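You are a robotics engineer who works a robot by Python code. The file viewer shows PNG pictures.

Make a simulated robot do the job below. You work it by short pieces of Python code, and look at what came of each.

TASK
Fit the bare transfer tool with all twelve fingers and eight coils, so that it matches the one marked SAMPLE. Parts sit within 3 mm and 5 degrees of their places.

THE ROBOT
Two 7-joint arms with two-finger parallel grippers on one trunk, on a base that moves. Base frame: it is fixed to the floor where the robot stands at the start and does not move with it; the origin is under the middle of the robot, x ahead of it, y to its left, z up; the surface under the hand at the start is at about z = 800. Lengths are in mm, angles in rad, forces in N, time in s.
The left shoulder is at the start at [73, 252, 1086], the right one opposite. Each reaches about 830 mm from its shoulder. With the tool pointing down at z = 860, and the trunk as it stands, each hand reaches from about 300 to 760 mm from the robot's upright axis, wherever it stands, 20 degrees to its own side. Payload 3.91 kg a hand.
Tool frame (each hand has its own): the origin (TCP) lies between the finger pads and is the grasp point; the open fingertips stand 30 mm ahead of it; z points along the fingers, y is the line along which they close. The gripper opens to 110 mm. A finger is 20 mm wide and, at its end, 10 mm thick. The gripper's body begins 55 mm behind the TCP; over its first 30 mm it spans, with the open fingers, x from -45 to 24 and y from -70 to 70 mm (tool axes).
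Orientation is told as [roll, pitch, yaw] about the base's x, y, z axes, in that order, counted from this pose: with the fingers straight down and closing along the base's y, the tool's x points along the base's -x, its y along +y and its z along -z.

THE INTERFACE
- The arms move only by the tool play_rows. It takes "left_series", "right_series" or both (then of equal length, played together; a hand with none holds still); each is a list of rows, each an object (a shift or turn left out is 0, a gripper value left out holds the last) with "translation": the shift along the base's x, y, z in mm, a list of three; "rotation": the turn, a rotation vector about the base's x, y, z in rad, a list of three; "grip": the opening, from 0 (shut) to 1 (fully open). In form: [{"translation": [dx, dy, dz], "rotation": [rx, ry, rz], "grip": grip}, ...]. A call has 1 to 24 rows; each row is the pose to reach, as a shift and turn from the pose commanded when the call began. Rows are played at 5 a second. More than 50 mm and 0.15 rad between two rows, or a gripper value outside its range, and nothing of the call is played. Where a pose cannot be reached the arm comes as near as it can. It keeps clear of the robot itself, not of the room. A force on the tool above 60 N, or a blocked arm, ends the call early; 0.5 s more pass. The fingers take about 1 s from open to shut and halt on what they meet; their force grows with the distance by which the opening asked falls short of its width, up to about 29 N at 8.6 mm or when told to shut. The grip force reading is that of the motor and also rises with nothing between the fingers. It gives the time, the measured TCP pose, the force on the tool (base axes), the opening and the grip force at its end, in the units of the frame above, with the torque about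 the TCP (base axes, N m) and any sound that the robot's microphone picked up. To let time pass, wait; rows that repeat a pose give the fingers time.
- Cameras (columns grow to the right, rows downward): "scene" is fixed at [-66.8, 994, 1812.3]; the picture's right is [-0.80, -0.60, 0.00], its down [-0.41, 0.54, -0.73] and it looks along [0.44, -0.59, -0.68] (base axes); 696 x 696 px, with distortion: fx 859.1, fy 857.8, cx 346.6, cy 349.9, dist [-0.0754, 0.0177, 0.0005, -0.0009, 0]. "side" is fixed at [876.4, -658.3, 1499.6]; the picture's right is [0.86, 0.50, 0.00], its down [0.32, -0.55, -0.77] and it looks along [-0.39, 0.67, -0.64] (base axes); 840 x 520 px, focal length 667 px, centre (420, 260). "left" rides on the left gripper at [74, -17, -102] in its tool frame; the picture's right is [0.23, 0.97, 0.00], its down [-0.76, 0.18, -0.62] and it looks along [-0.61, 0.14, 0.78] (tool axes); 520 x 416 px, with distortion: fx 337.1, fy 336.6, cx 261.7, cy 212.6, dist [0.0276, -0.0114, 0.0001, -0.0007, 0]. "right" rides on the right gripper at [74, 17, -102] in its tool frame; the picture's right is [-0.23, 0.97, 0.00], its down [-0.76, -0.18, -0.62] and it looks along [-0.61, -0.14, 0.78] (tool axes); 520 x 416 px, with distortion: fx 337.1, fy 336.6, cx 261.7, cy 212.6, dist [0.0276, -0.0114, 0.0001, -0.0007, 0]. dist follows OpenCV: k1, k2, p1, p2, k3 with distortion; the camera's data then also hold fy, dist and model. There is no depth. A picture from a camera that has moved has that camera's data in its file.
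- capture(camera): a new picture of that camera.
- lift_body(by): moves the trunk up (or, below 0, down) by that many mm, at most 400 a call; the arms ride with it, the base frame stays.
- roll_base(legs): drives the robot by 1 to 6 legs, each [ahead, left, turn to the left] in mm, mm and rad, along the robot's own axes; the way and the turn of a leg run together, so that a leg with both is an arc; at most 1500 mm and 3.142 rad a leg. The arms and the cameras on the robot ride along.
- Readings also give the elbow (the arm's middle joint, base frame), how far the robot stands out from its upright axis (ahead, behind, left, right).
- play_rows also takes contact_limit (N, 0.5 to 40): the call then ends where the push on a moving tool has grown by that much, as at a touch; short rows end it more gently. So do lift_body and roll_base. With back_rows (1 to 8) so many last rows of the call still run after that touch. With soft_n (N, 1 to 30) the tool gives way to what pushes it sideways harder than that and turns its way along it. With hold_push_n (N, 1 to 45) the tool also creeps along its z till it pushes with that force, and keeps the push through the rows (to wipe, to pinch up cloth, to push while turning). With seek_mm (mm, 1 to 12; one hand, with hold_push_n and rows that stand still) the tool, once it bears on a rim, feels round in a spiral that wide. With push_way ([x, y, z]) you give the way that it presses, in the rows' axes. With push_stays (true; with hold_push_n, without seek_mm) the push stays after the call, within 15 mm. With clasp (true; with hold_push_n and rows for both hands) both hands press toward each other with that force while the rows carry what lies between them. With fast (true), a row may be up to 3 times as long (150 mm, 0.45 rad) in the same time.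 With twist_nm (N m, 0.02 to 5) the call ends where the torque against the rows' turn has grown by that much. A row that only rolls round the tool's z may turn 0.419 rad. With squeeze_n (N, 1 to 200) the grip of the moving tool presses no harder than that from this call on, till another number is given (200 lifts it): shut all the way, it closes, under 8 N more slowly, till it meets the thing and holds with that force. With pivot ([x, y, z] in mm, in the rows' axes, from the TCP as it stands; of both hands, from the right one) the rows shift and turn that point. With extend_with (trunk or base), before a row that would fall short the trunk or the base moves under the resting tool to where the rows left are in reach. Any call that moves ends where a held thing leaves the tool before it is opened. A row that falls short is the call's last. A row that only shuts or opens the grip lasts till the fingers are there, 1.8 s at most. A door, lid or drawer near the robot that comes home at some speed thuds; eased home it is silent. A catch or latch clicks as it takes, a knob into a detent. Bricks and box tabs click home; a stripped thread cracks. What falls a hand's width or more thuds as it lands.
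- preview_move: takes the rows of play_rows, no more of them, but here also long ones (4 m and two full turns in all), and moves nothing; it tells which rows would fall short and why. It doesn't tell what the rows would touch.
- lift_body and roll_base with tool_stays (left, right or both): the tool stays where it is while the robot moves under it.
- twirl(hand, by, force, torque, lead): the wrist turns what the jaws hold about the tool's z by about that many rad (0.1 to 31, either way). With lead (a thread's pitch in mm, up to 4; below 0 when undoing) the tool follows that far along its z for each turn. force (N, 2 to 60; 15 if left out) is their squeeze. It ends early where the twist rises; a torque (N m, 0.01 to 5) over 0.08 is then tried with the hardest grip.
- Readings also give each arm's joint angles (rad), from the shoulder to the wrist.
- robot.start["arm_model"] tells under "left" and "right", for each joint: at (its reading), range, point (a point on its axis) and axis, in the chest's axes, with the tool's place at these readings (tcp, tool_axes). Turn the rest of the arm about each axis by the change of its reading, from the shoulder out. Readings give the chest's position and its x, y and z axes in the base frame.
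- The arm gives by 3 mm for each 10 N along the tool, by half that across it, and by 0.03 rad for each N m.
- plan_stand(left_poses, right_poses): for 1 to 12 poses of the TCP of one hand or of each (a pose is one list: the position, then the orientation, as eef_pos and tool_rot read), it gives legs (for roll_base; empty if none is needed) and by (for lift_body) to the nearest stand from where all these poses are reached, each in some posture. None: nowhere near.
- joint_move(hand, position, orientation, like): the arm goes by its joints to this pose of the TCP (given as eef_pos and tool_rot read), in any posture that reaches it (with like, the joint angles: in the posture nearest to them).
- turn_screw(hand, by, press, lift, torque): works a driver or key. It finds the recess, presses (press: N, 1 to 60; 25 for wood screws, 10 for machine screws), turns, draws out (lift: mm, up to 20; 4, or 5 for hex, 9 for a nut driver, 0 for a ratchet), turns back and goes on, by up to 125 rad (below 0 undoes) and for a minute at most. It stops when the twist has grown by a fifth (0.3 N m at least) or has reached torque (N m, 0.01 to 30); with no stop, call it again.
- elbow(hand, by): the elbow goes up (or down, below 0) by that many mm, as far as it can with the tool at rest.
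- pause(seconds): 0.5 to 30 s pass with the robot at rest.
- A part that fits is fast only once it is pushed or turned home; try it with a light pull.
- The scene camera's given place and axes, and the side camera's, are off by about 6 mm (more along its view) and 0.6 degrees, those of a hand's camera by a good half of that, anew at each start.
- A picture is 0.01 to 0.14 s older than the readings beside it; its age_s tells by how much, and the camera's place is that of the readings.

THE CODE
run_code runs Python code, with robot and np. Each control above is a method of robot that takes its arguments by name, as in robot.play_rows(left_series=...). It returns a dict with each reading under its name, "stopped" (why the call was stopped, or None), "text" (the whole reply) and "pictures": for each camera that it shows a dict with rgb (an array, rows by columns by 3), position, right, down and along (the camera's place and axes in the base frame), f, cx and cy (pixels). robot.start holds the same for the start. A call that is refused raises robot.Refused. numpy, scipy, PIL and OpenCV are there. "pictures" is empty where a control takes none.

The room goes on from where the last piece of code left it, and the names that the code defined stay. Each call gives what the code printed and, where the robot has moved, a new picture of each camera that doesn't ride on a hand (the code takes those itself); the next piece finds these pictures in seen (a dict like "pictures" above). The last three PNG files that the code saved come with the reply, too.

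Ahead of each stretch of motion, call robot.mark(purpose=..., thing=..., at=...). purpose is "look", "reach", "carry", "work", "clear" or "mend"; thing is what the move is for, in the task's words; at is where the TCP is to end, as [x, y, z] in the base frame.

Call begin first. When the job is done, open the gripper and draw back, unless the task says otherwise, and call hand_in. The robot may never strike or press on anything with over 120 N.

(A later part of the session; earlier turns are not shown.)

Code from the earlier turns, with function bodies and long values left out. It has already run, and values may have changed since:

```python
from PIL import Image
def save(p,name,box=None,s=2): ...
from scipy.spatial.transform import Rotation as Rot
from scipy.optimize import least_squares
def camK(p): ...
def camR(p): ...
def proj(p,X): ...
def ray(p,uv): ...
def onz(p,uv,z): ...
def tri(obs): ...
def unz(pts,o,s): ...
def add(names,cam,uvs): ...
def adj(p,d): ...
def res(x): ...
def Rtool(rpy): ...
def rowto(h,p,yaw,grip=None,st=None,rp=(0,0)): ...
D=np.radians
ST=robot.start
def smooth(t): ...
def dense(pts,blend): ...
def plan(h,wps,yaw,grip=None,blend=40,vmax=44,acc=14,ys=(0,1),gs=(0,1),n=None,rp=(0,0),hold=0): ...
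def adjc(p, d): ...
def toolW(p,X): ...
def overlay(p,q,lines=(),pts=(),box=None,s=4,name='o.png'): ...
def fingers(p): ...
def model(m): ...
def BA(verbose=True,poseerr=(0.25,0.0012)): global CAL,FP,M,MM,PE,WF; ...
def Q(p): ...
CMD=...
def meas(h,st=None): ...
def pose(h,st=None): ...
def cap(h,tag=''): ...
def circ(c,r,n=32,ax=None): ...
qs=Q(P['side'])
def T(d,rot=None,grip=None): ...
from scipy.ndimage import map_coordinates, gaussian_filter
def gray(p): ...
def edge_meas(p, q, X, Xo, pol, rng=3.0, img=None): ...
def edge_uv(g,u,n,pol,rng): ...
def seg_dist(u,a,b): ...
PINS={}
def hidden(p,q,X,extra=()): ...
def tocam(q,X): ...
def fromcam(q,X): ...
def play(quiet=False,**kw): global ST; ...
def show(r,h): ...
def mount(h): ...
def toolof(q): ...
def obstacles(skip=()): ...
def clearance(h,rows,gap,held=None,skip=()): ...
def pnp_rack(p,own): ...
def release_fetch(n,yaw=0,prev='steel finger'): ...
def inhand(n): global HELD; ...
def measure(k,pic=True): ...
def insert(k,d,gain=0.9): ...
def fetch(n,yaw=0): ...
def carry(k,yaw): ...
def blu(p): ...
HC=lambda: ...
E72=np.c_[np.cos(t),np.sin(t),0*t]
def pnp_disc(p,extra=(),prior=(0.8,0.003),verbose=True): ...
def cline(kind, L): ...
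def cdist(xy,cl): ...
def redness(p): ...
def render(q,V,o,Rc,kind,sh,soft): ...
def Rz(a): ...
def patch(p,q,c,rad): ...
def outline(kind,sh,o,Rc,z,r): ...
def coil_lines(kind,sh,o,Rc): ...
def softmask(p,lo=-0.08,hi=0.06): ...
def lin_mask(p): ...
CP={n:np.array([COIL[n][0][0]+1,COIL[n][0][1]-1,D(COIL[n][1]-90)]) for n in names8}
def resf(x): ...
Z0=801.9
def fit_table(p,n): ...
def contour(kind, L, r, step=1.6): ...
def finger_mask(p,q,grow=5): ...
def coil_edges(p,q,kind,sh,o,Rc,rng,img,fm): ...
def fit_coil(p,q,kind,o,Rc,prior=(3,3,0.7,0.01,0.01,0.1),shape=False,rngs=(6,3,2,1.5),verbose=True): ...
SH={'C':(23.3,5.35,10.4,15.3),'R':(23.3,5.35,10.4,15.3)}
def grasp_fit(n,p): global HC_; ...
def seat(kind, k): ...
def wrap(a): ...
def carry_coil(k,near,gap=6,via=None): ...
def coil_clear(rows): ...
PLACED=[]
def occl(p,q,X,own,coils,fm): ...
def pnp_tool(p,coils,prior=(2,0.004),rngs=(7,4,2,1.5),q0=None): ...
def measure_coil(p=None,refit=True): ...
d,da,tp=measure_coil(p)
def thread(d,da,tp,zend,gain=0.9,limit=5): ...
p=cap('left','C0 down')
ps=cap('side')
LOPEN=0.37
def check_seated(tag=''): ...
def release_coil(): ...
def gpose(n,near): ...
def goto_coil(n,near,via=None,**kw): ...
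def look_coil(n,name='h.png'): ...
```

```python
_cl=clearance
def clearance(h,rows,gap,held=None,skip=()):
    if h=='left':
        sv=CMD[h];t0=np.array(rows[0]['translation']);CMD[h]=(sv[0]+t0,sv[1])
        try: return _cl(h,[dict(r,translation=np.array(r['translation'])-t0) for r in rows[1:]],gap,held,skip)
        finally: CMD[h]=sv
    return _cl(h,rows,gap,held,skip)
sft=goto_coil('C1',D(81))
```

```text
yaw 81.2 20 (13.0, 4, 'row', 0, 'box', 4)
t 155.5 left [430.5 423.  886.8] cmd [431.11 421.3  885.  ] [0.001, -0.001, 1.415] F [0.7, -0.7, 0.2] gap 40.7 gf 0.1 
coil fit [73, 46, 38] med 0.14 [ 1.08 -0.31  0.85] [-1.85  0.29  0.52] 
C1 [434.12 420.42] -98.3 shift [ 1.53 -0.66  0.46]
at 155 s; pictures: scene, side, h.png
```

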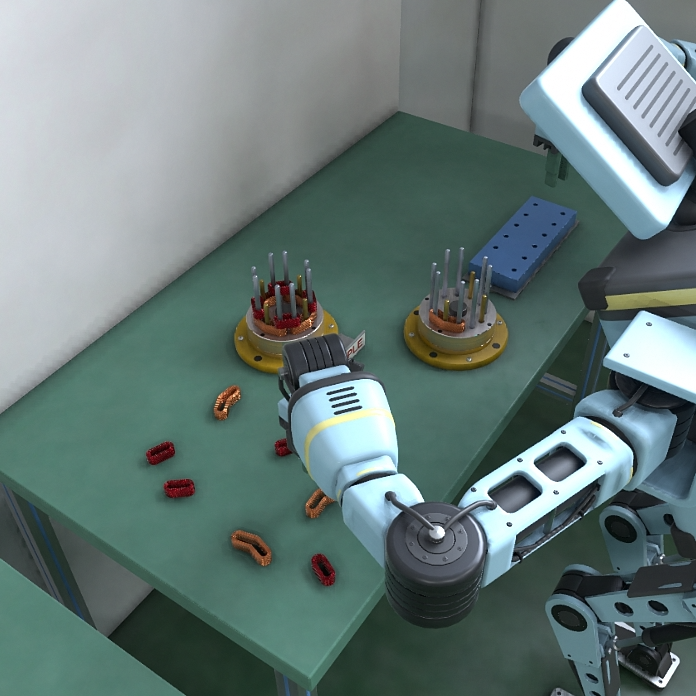

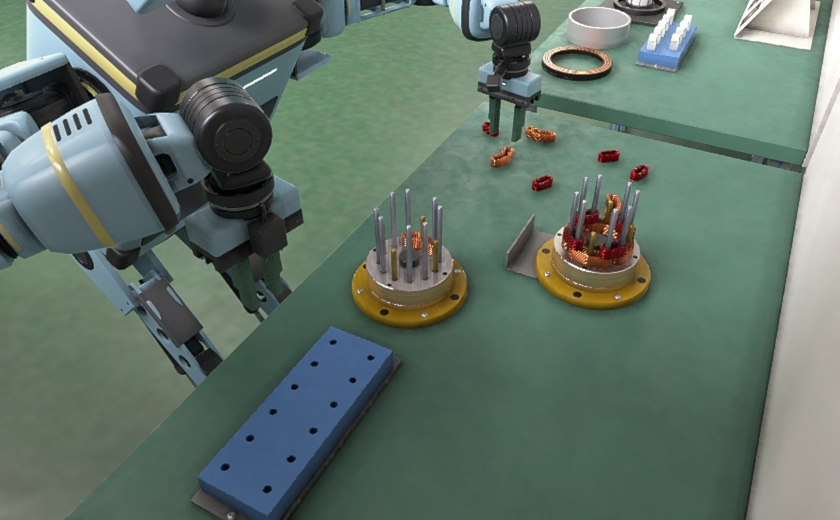

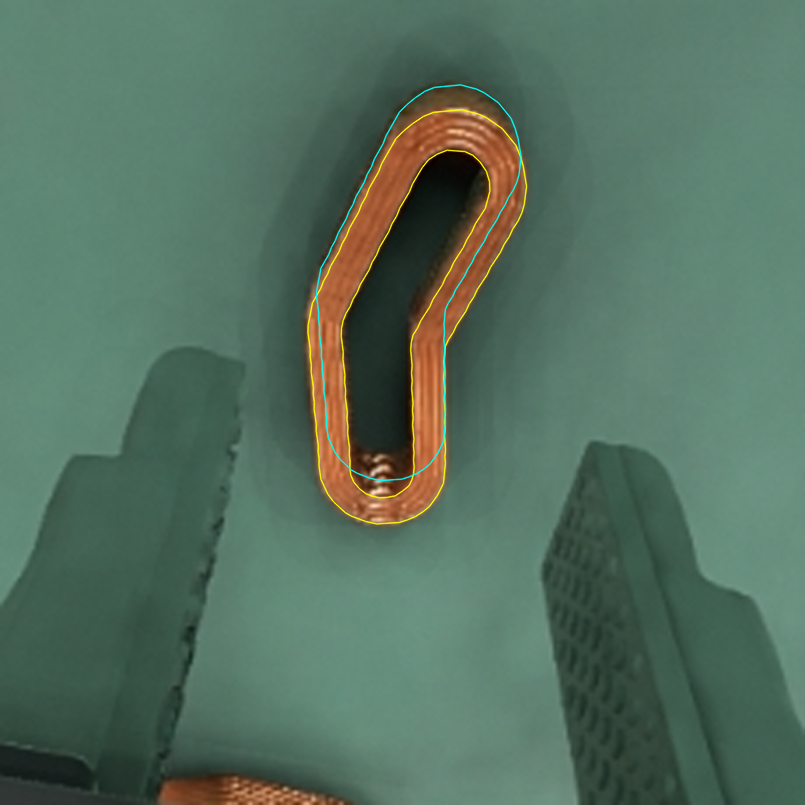

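```python
def rob(e): return np.sign(e)*np.sqrt(2*(np.sqrt(1+e*e)-1))
def fit_coil(p,q,kind,o,Rc,prior=(3,3,0.7,0.01,0.01,0.1),rngs=(6,3,2,1.5),verbose=True):
    global NFIT
    img=np.stack([gaussian_filter(p['rgb'][...,k].astype(float),0.6) for k in range(3)],-1);fm=finger_mask(p,q);sh=SH[kind];x=np.zeros(6)
    un=lambda x:(o+Rc@x[:3],Rc@Rot.from_rotvec(x[3:6]).as_matrix())
    for rng in rngs:
        o1,R1=un(x);E=coil_edges(p,q,kind,sh,o1,R1,rng,img,fm)
        def res(x,raw=False):
            o1,R1=un(x);r=[np.zeros(0)]
            for which,C,N,u,n,st in E:
                X=o1+(C+N*(sh[1] if which==2 else sh[2])+[0,0,0 if which==1 else sh[3]])@R1.T
                if len(X): r.append(((proj(q,X)-u)*n).sum(1)*(1 if raw else np.clip(st/30,0.4,1)/0.5))
            return np.concatenate(r) if raw else np.r_[0.6*rob(np.concatenate(r)),x/np.array(prior)]
        x=least_squares(res,x,x_scale=[1,1,1,.02,.02,.02]).x
    NFIT=(sum(len(e[1]) for e in E),np.median(np.abs(res(x,True))))
    if verbose: print('coil fit',[len(e[1]) for e in E],'med',NFIT[1].round(2),x[:3],np.degrees(x[3:6]))
    return un(x)
def pnp_tool(p,coils,prior=(1.5,0.003),rngs=(6,3,2,1.5),q0=None):
    q0=q0 or Q(p);img=np.stack([gaussian_filter(p['rgb'][...,k].astype(float),0.6) for k in range(3)],-1);fm=finger_mask(p,q0,7)
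    t=np.linspace(0,2*np.pi,20,endpoint=False);E=np.c_[np.cos(t),np.sin(t),0*t];C=[];Dn=[];cl=[];own=[]
    for k,ht in PINS.items():
        c=M[f'H{k}']+[0,0,ht-0.7];C+=[c]*20;Dn+=list(E);cl+=[0]*20;own+=[k]*20
    for k in (0,3,6,9): C+=[M[f'D{k}']]*20;Dn+=list(E);cl+=[1]*20;own+=[-1]*20
    C+=[HC()]*72;Dn+=list(E72);cl+=[2]*72;own+=[-1]*72
    C,Dn,cl,own=map(np.array,(C,Dn,cl,own));r0=np.array([2.9,3.5,65.9]);x=np.r_[np.zeros(6),r0]
    for it,rng in enumerate(rngs):
        q=adjc(q0,x[:6]);X=C+Dn*x[6:][cl][:,None];u0=proj(q,X);tv=proj(q,X+0.1*np.c_[-Dn[:,1],Dn[:,0],0*Dn[:,0]])-u0;n=np.c_[-tv[:,1],tv[:,0]]
        u,n,st,ok=edge_uv(img,u0,n,0,rng);ok&=~occl(p,q,X,own,coils,fm)&(st>7)
        w=np.array([1/0.8,1/0.4,1/0.6])[cl]*np.clip(st/25,0.3,1)
        def res(x,raw=False):
            e=((proj(adjc(q0,x[:6]),C[ok]+Dn[ok]*x[6:][cl[ok]][:,None])-u[ok])*n[ok]).sum(1)
            return e if raw else np.r_[0.6*rob(e*w[ok]),x[:3]/prior[0],x[3:6]/prior[1],(x[6:]-r0)/[0.2,0.1,0.15]]
        x=least_squares(res,x,x_scale=[1,1,1,.003,.003,.003,1,1,1]).x
    print('pnp',np.bincount(cl[ok],minlength=3),sorted(set(own[ok].tolist())),'med',np.median(np.abs(res(x,True))).round(2),'d',x[:3],np.degrees(x[3:6]),x[6:])
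    return adjc(q0,x[:6])
def take(n):
    c,R=CMD['left'];g,yaw=gpose(n,np.arctan2(-R[1,0],-R[0,0]))
    robot.mark(purpose='reach',thing=('copper' if n[0]=='C' else 'red')+' coil',at=[float(v) for v in g])
    play(left_series=plan('left',[g],yaw,acc=9))
    p=cap('left',n+' around');q=Q(p);u=proj(q,outline(n[0],SH[n[0]],np.r_[CP[n][:2],Z0],Rz(CP[n][2]),15.3,7.9)).round().astype(int)
    fr=(lin_mask(p)[u[:,1],u[:,0]]>15).mean();print('coil seen where expected:',round(fr,2))
    if fr<0.6: save(p,'h.png');return False
    play(left_series=[T((0,0,0),grip=0)]);p=cap('left',n+' gripped');o,Rc=grasp_fit(n,p)
    overlay(p,Q(p),coil_lines(n[0],SH[n[0]],o,Rc),box=(200,60,330,230),s=4.5,name='g.png')
    return 18<ST['left_finger_gap']<25
LB=np.array([-0.4,-1.3,0.6])
if take('C1'):
    carry_coil(9,0,gap=6)
    d,da,tp=measure_coil()
```

```text
t 156.8 left [432.3 421.6 840.4] cmd [432.64 420.63 840.  ] [0.0, 0.001, 1.424] F [1.0, 0.9, 0.6] gap 40.7 gf 0.1 
coil seen where expected: 1.0
t 157.4 left [432.5 421.4 840.4] cmd [432.64 420.63 840.  ] [0.0, 0.001, 1.424] F [0.6, 0.6, 0.7] gap 22.9 gf 28.8 
coil fit [43, 30, 38] med 0.19 [-0.82 -0.34 -0.02] [-0.29  0.12 -0.17]
in hand [ 1.58 -2.6  37.78] [-0.29 -0.1   0.1 ]
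yaw 2.7 rows 21 (6.6, 20)
t 162.0 left [467.6 -41.5 998.7] cmd [469.25 -42.12 999.83] [0.002, 0.0, 0.05] F [-0.1, 0.5, -0.6] gap 22.8 gf 29.4 
coil fit [43, 33, 37] med 0.2 [-0.09  0.   -0.3 ] [-0.17 -0.06 -0.18]
pnp [129  23  29] [-1, 2, 3, 4, 5, 6, 7, 10, 11] med 0.42 d [ 0.82 -0.76  0.85] [0.12 0.1  0.06] [ 3.08  3.57 65.77]
coil-tops [-0.91 -0.2   4.35] turn 0.04 tilt [-0.08 -0.52] tcp-cmd [-0.66  1.06 -1.94]
at 162 s; pictures: scene, side, g.png, m.png
```

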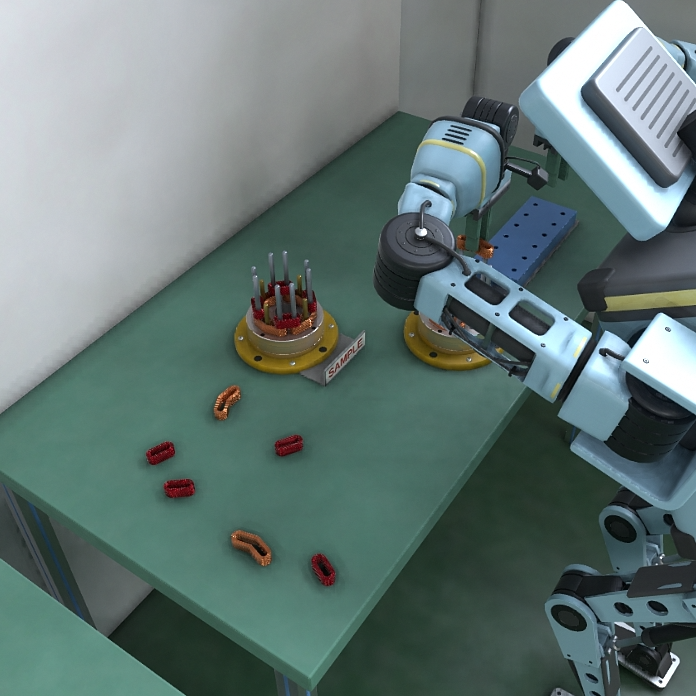

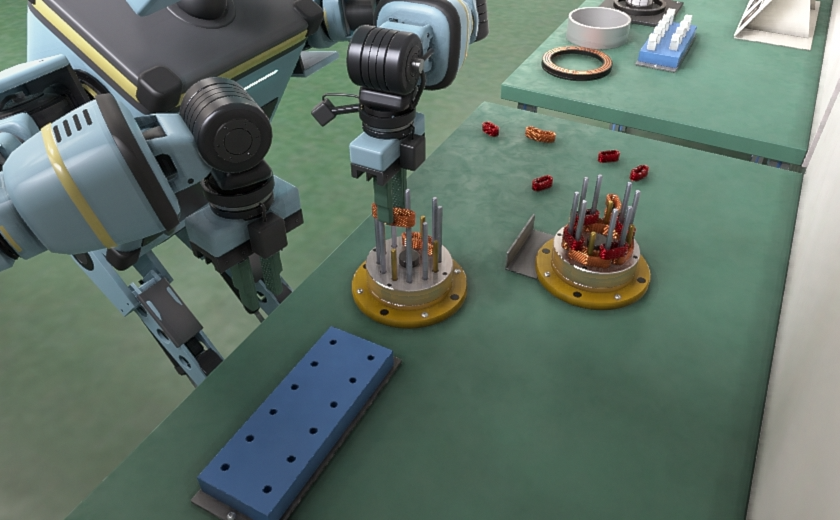

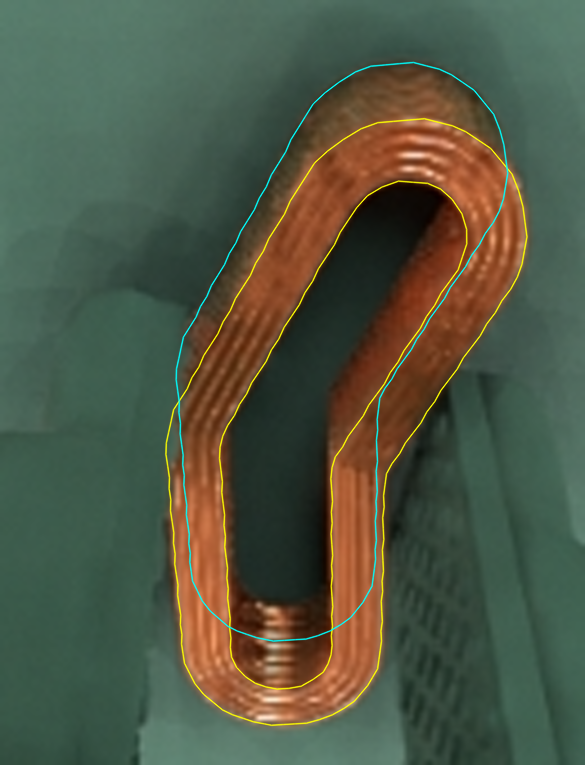

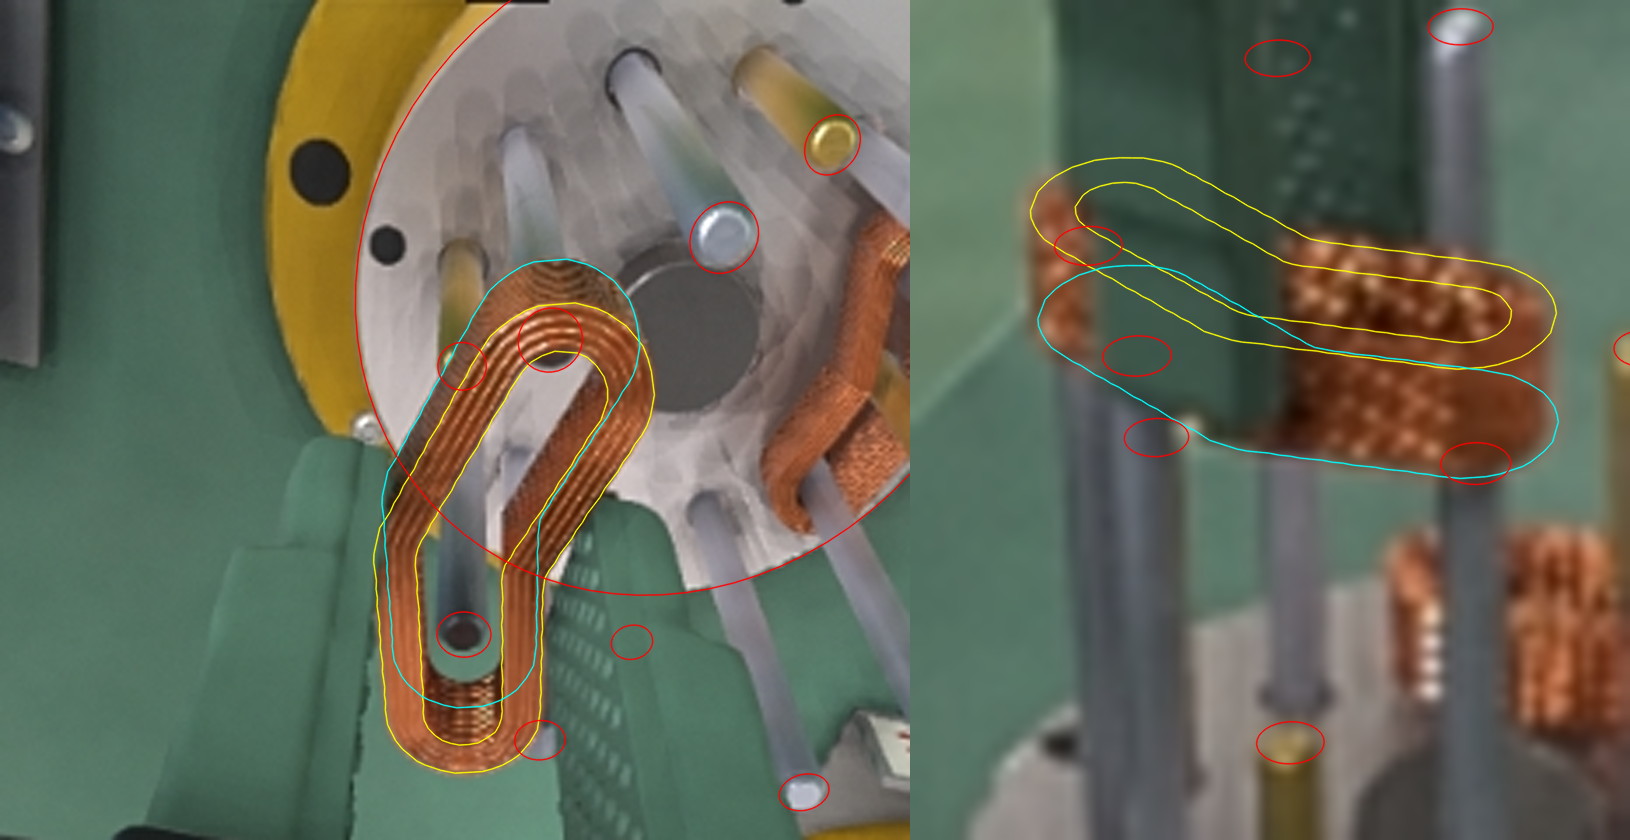

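```python
r=thread(d,da,tp,902.0)
if not r['stopped']:
    release_coil()
    sft=goto_coil('C2',D(0))
else:
    save(cap('left'),'a.png')
```

```text
t 167.0 left [468.4 -41.6 903.9] cmd [470.06 -41.94 903.94] [0.0, 0.0, 0.054] F [-0.1, -0.3, -1.2] gap 22.8 gf 29.3 
t 167.6 left [468.4 -41.6 903.8] cmd [470.06 -41.94 903.94] [0.002, -0.001, 0.044] F [-0.2, 0.0, 0.3] gap 40.7 gf 0.1 
yaw 1.1 24 (14.2, 1, 'row', 0, 'box', 4)
t 172.8 left [455.6 542.8 886.6] cmd [456.58 540.67 885.  ] [0.0, -0.002, 0.015] F [0.3, -0.4, -0.3] gap 40.7 gf 0.0 
coil fit [74, 27, 38] med 0.18 [0.71 0.23 0.39] [-0.01  0.05  0.55]
C2 [456.59 539.24] -179.1 shift [-0.01  0.07 -0.15]
at 173 s; pictures: scene, side, s.png, h.png
```

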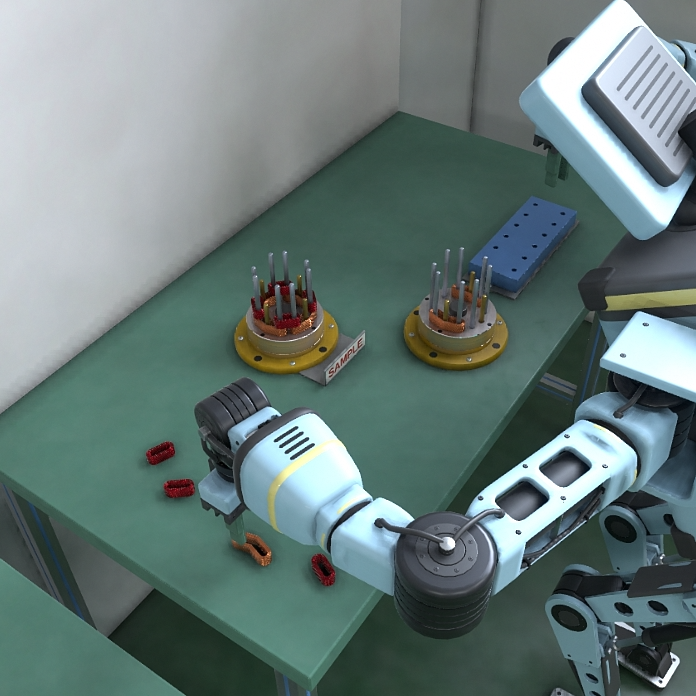

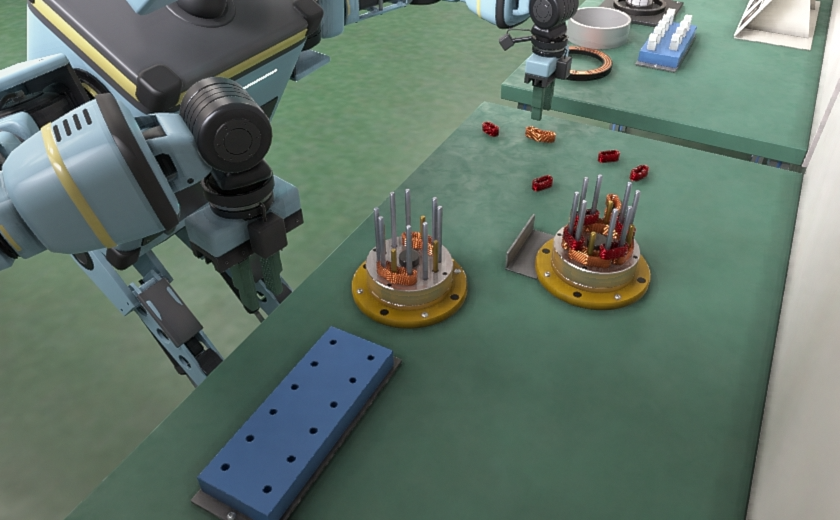

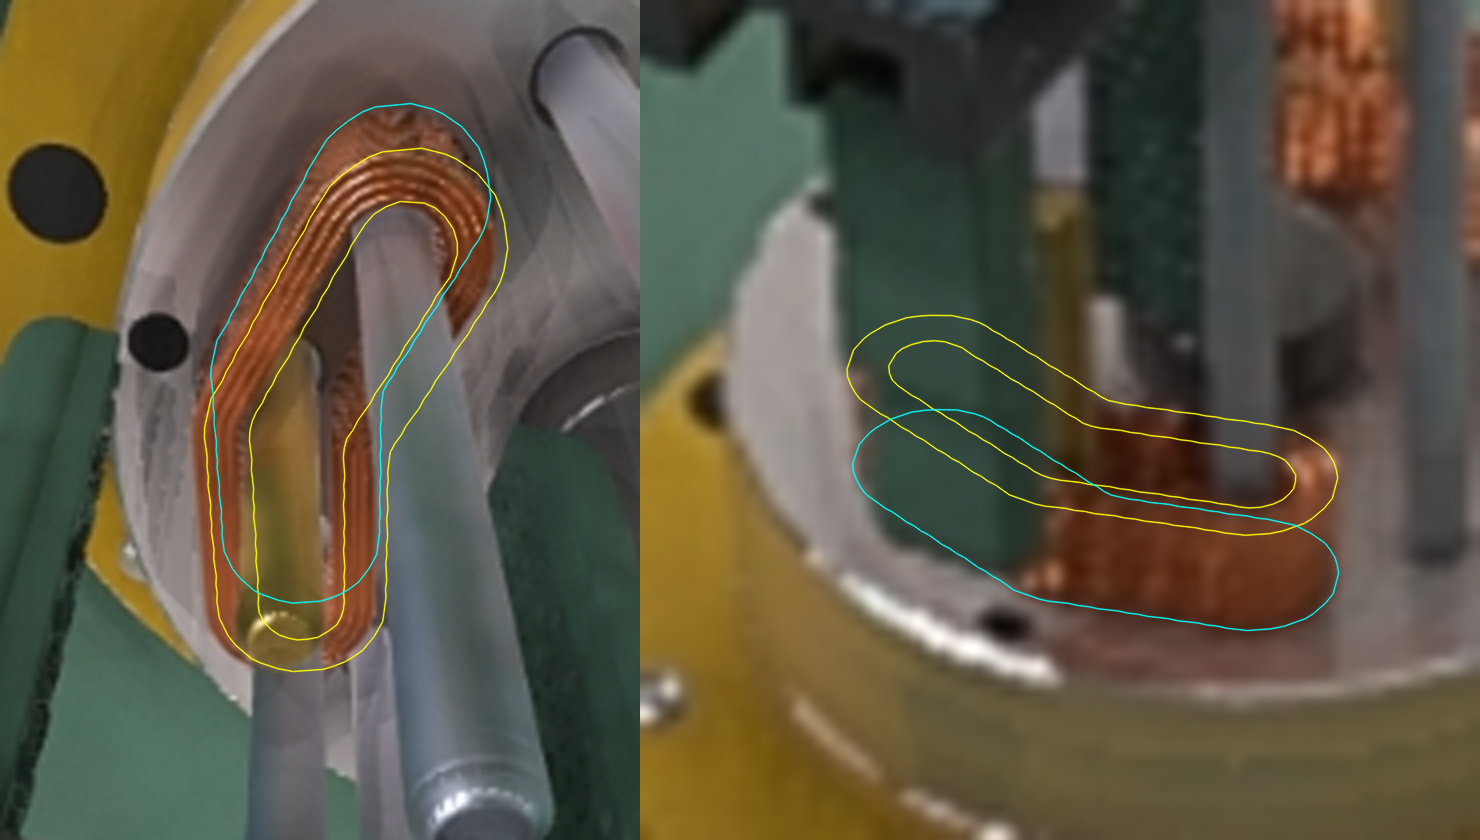

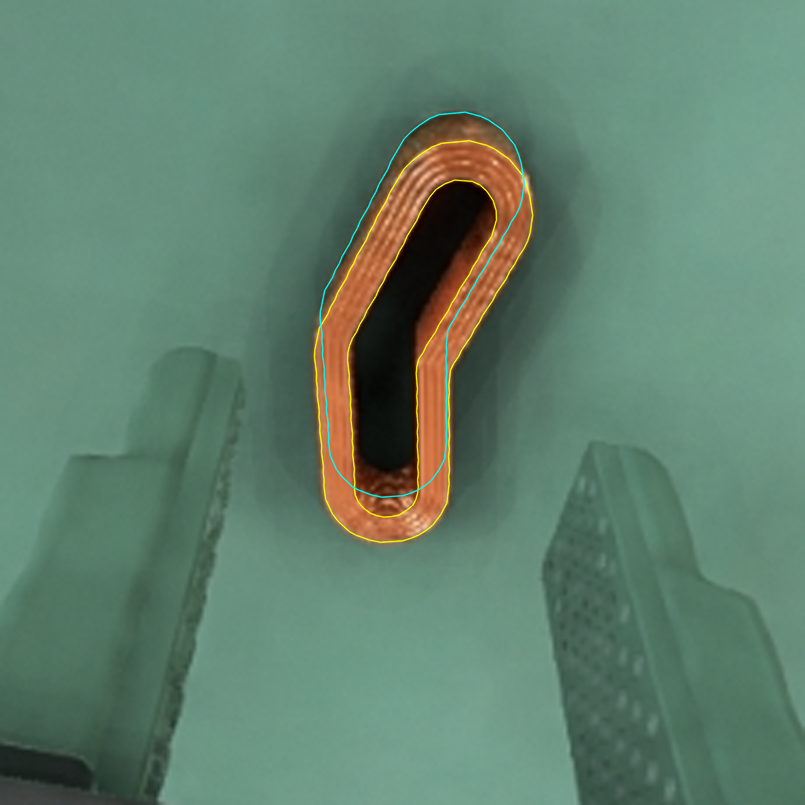

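```python
dfl=list(plan.__defaults__);dfl[2]=47;plan.__defaults__=tuple(dfl);print(plan.__defaults__)
if take('C2'):
    carry_coil(6,D(-87),gap=6.5)
    d,da,tp=measure_coil()
```

```text
(None, 40, 47, 14, (0, 1), (0, 1), None, (0, 0), 0)
t 174.2 left [455.8 542.1 840.8] cmd [456.57 540.74 840.  ] [0.0, -0.003, 0.015] F [0.4, 0.1, 0.5] gap 40.7 gf 0.1 
coil seen where expected: 1.0
t 174.7 left [455.7 542.1 840.7] cmd [456.57 540.74 840.  ] [0.0, -0.003, 0.015] F [0.0, 0.6, -0.5] gap 22.7 gf 29.1 
coil fit [42, 29, 38] med 0.23 [-1.43  0.57 -0.81] [0.06 0.13 3.09]
in hand [-1.   -2.63 38.86] [ 0.   -0.03 -3.12]
yaw -90.5 rows 23 (7.1, 22)
t 179.8 left [ 423.1   -1.  1002.4] cmd [ 423.44   -0.89 1001.41] [-0.001, -0.005, -1.576] F [-0.5, 0.0, -0.4] gap 22.8 gf 29.1 
coil fit [33, 32, 36] med 0.23 [ 0.   -0.15 -0.17] [-0.24  0.04 -0.21]
pnp [113  40  26] [-1, 0, 1, 2, 3, 4, 7, 10, 11] med 0.25 d [0.39 1.37 1.51] [-0.   -0.12 -0.03] [ 3.23  3.6  65.65]
coil-tops [-1.26 -3.87  7.62] turn 0.11 tilt [-0.27  0.28] tcp-cmd [-1.04 -2.42  0.69]
at 180 s; pictures: scene, side, g.png, m.png
```

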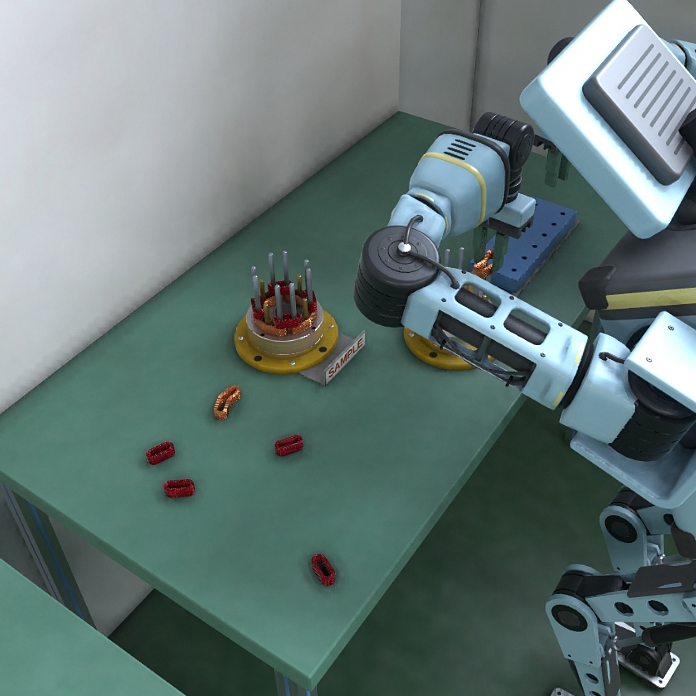

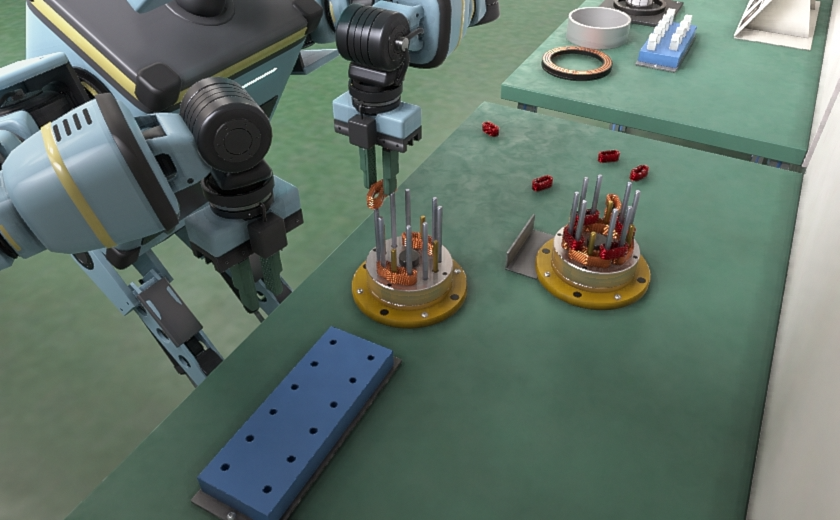

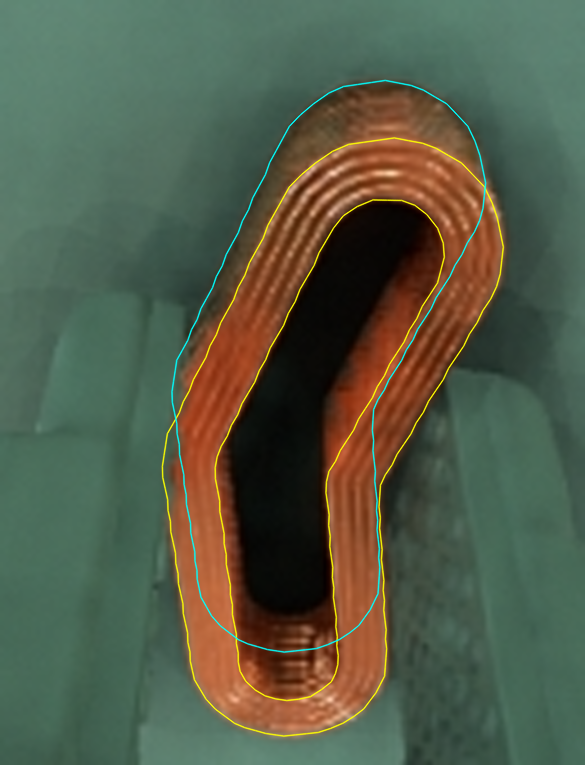

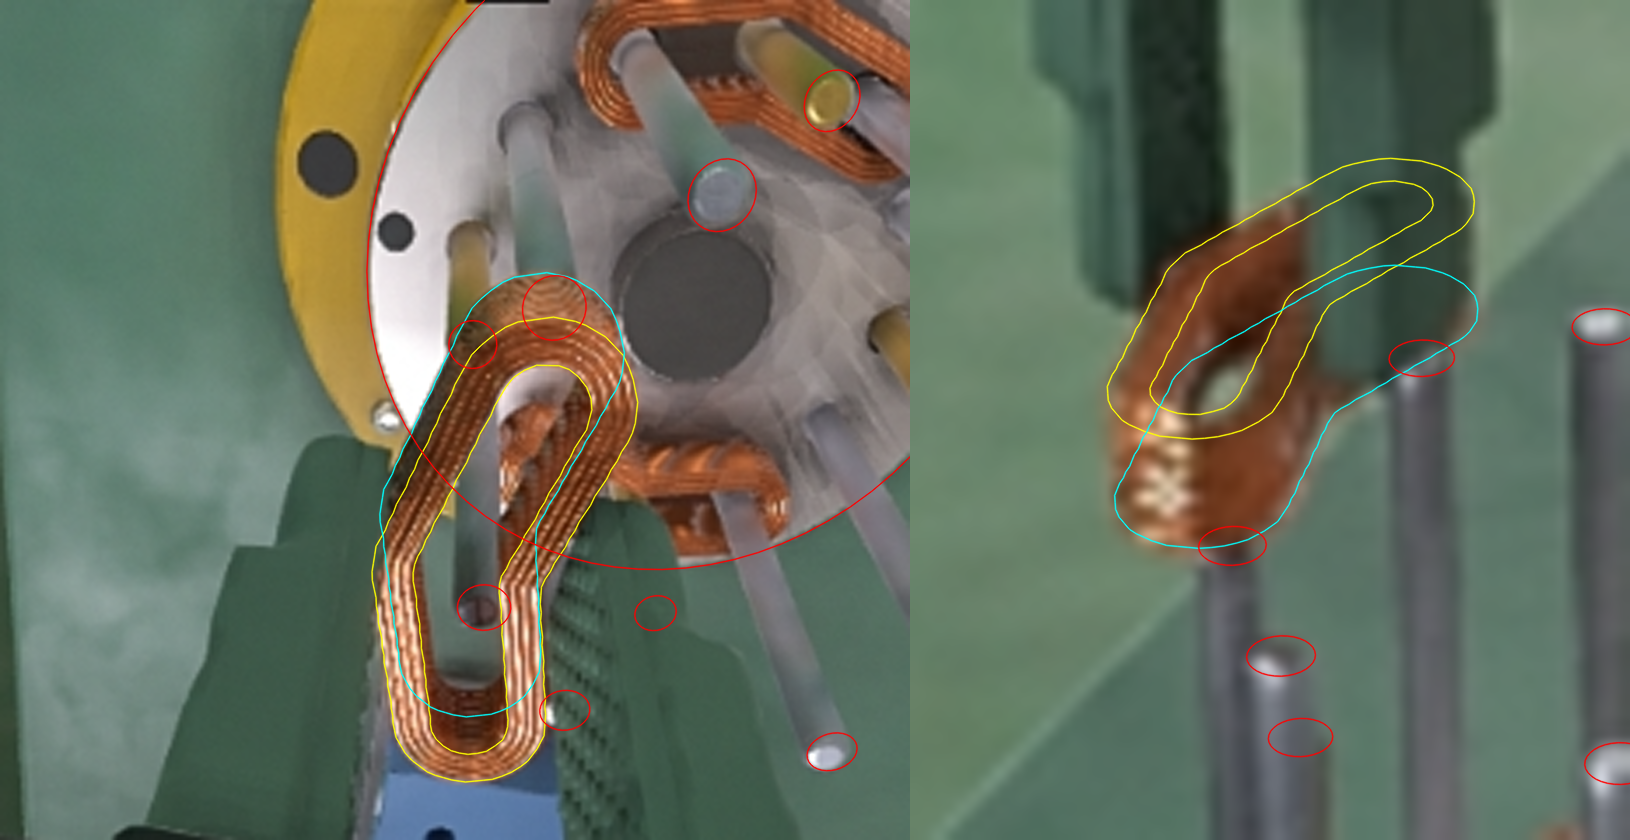

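```python
def nudge(d,h=3.0):
    dz=max(d[2]-h,0);play(left_series=[T((-0.7*d[0],-0.7*d[1],-dz*0.4)),T((-d[0],-d[1],-dz))]);return measure_coil()
d,da,tp=nudge(d,3.5)
```

```text
t 180.6 left [423.6   4.3 998.3] cmd [424.71   2.98 997.29] [-0.001, -0.005, -1.576] F [0.2, -0.6, -0.8] gap 22.8 gf 29.0 
coil fit [36, 30, 35] med 0.19 [-0.14 -0.12 -0.19] [-0.22  0.17 -0.12]
pnp [128  38  29] [-1, 0, 1, 2, 3, 4, 5, 7, 8, 11] med 0.34 d [0.58 1.03 1.47] [ 0.1  -0.05 -0.13] [ 3.16  3.59 65.67]
coil-tops [0.22 1.23 1.98] turn 0.19 tilt [-0.17  0.47] tcp-cmd [-0.74 -1.   -0.82]
at 181 s; pictures: scene, side, m.png
```

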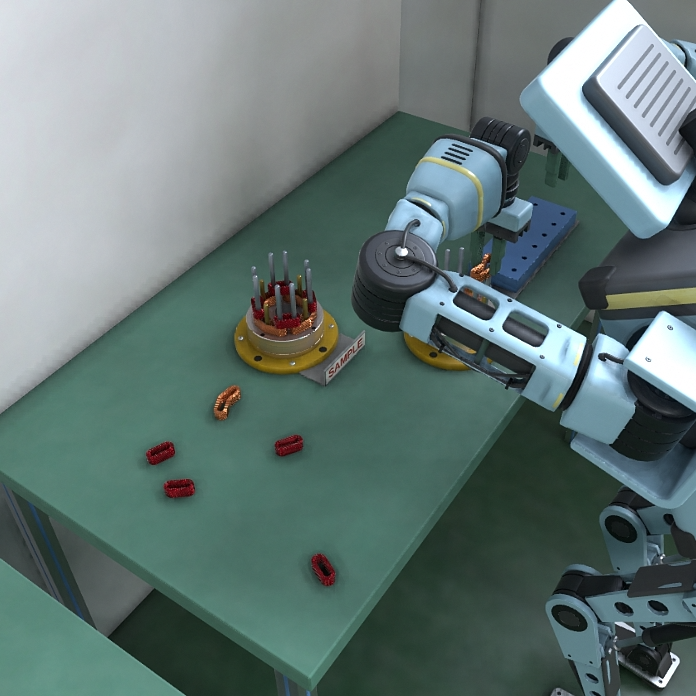

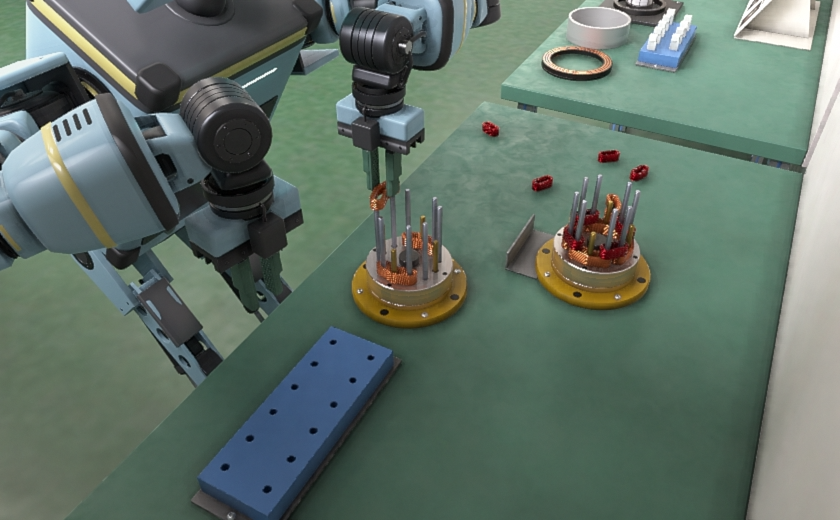

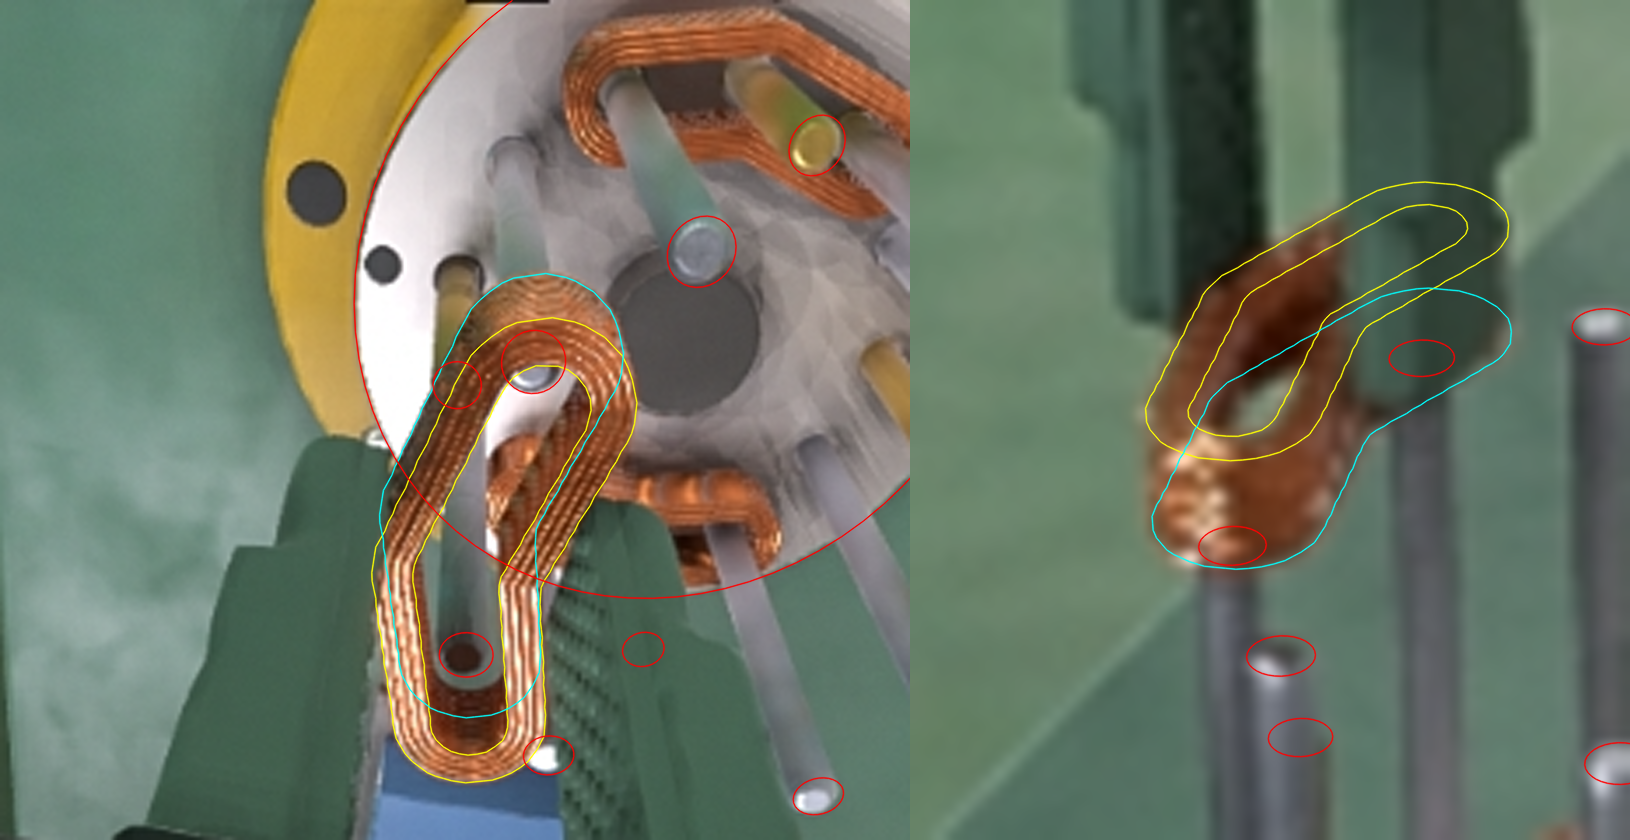

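```python
r=thread(d,da,tp,902.0,gain=0.8)
if not r['stopped']:
    release_coil()
    sft=goto_coil('C3',D(-76))
else:
    save(cap('left'),'a.png')
```

```text
t 185.5 left [424.6   3.  902.8] cmd [424.54   2.   902.82] [-0.001, -0.005, -1.576] F [-1.0, 0.1, -0.4] gap 22.8 gf 28.8 
t 186.0 left [424.7   2.9 902.7] cmd [424.54   2.   902.82] [-0.002, -0.006, -1.584] F [-0.7, 0.2, 0.2] gap 40.7 gf 0.1 
yaw -76.0 20 (13.2, 6, 'row', 1, 'box', 0)
t 190.4 left [673.5 363.7 885.2] cmd [675.18 363.14 885.  ] [0.003, -0.001, -1.328] F [0.1, 0.1, -0.3] gap 40.7 gf 0.0 
coil fit [72, 34, 26] med 0.16 [-0.37 -0.48 -0.47] [ 0.03 -0.03  0.04]
C3 [675.97 365.09] -75.2 shift [-0.66  1.58  0.85]
at 190 s; pictures: scene, side, s.png, h.png
```

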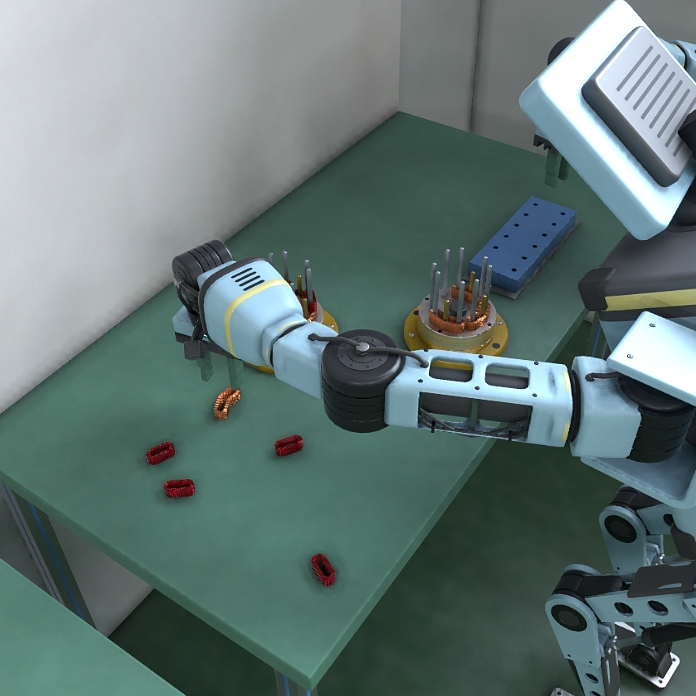

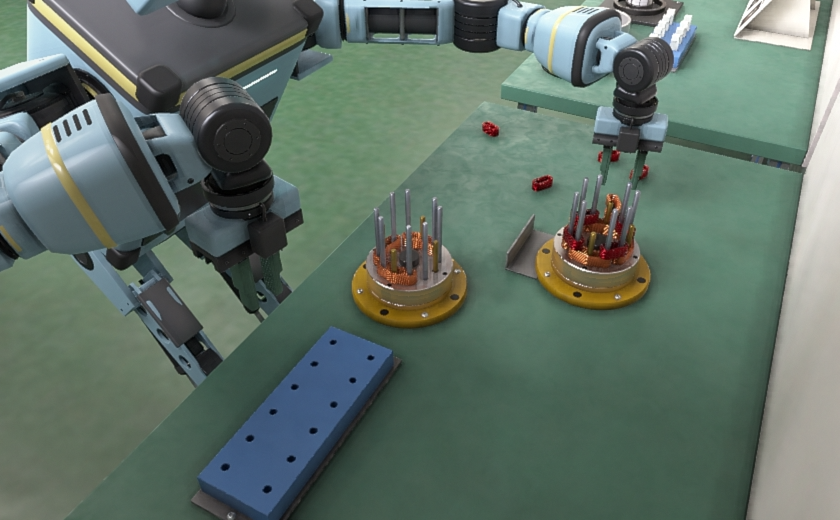

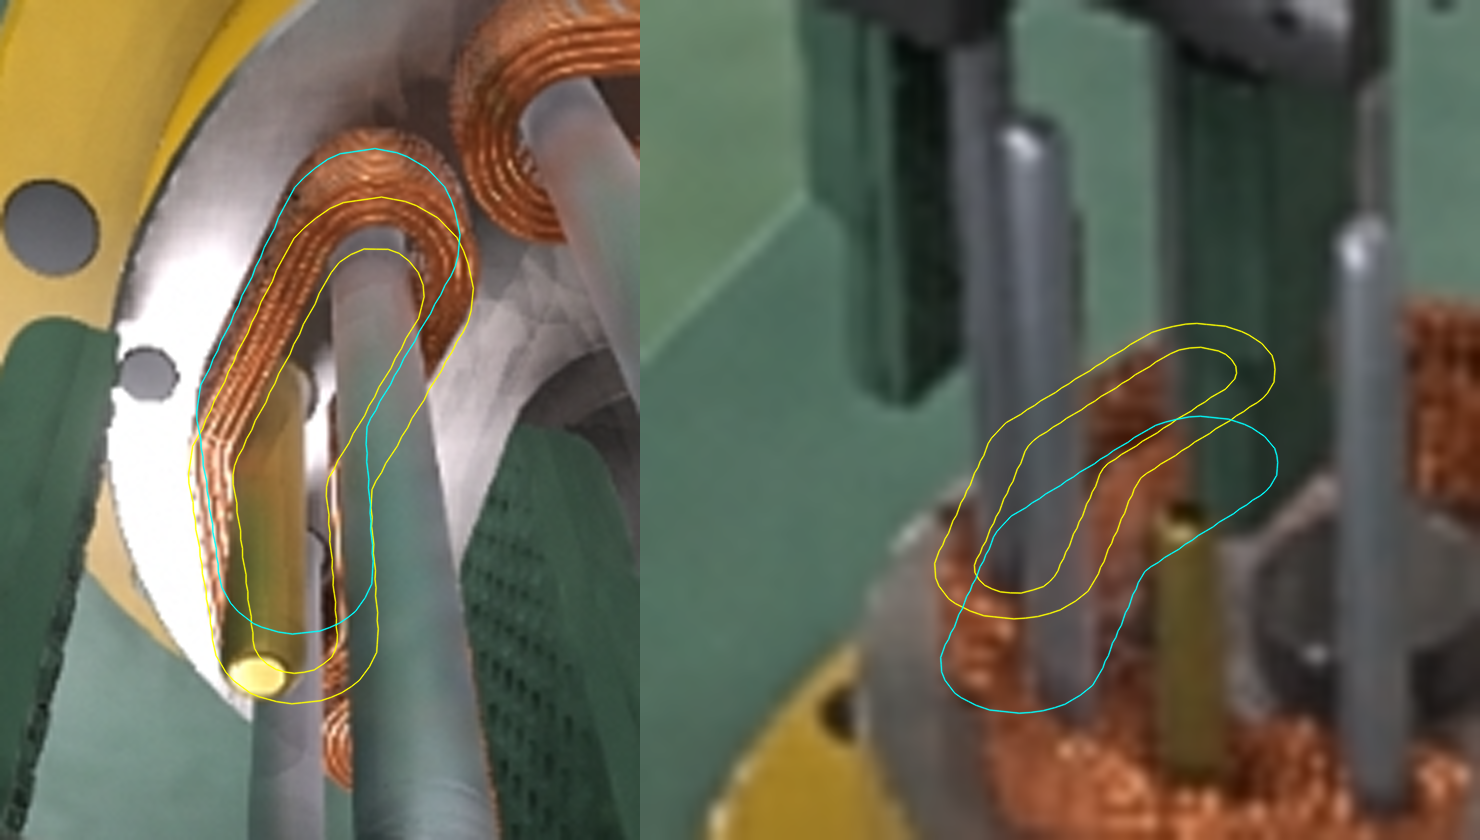

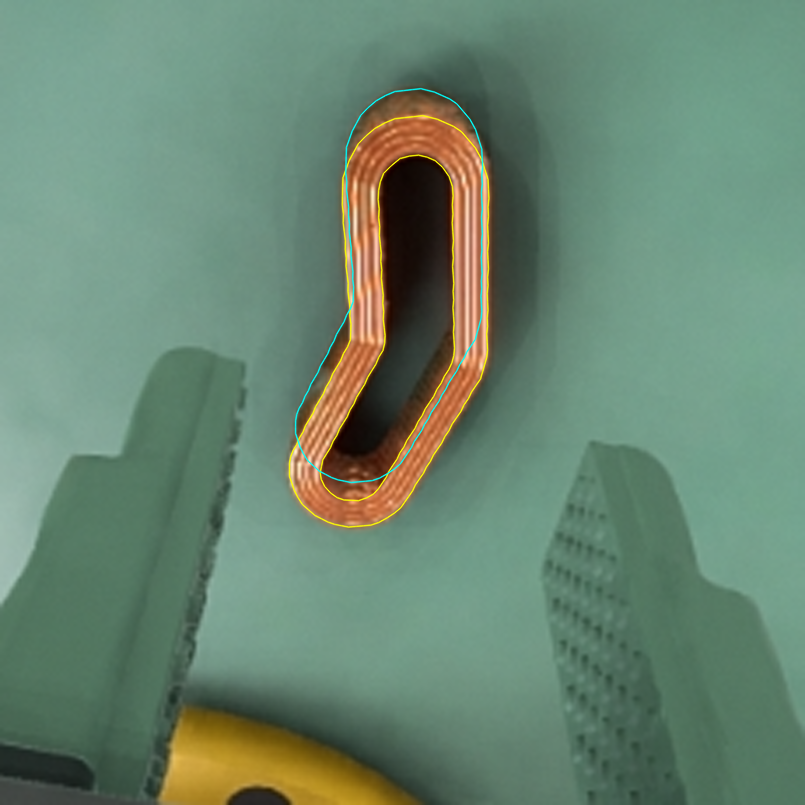

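```python
def setLB(psi):
    global LB
    LB=-(np.array([-1.5,0.2,-0.5])+Rz(psi)@[1.6,1.0,0])
setLB(D(-87))
if take('C3'):
    carry_coil(0,D(-87),gap=6)
    d,da,tp=measure_coil()
```

```text
t 191.7 left [674.1 365.1 839.5] cmd [674.52 364.7  840.  ] [0.0, -0.002, -1.31] F [0.2, -0.8, 0.6] gap 40.7 gf 0.1 
coil seen where expected: 1.0
t 192.5 left [674.2 365.1 839.7] cmd [674.52 364.7  840.  ] [0.0, -0.002, -1.31] F [0.3, -0.2, -0.1] gap 22.7 gf 29.5 
coil fit [45, 20, 29] med 0.25 [ 1.78 -1.84 -0.13] [-0.22 -0.37 -2.98]
in hand [-1.09  0.48 39.6 ] [ 0.42 -0.32  3.21]
yaw -84.2 rows 19 (6.5, 18)
t 196.8 left [ 511.5    7.1 1000.2] cmd [ 510.95    5.88 1001.54] [0.002, 0.0, -1.471] F [0.0, 0.2, -0.5] gap 22.7 gf 29.2 
coil fit [35, 24, 28] med 0.39 [ 0.07 -0.06  0.15] [ 0.48 -0.31  0.11]
pnp [149   0  21] [-1, 0, 1, 2, 4, 5, 6, 7, 8, 9, 11] med 0.5 d [1.43 0.4  2.64] [0.21 0.18 0.12] [ 2.64  3.5  65.77]
coil-tops [0.04 0.75 4.26] turn 0.06 tilt [-0.19  0.81] tcp-cmd [-0.38 -0.41 -2.4 ]
at 197 s; pictures: scene, side, g.png, m.png
```

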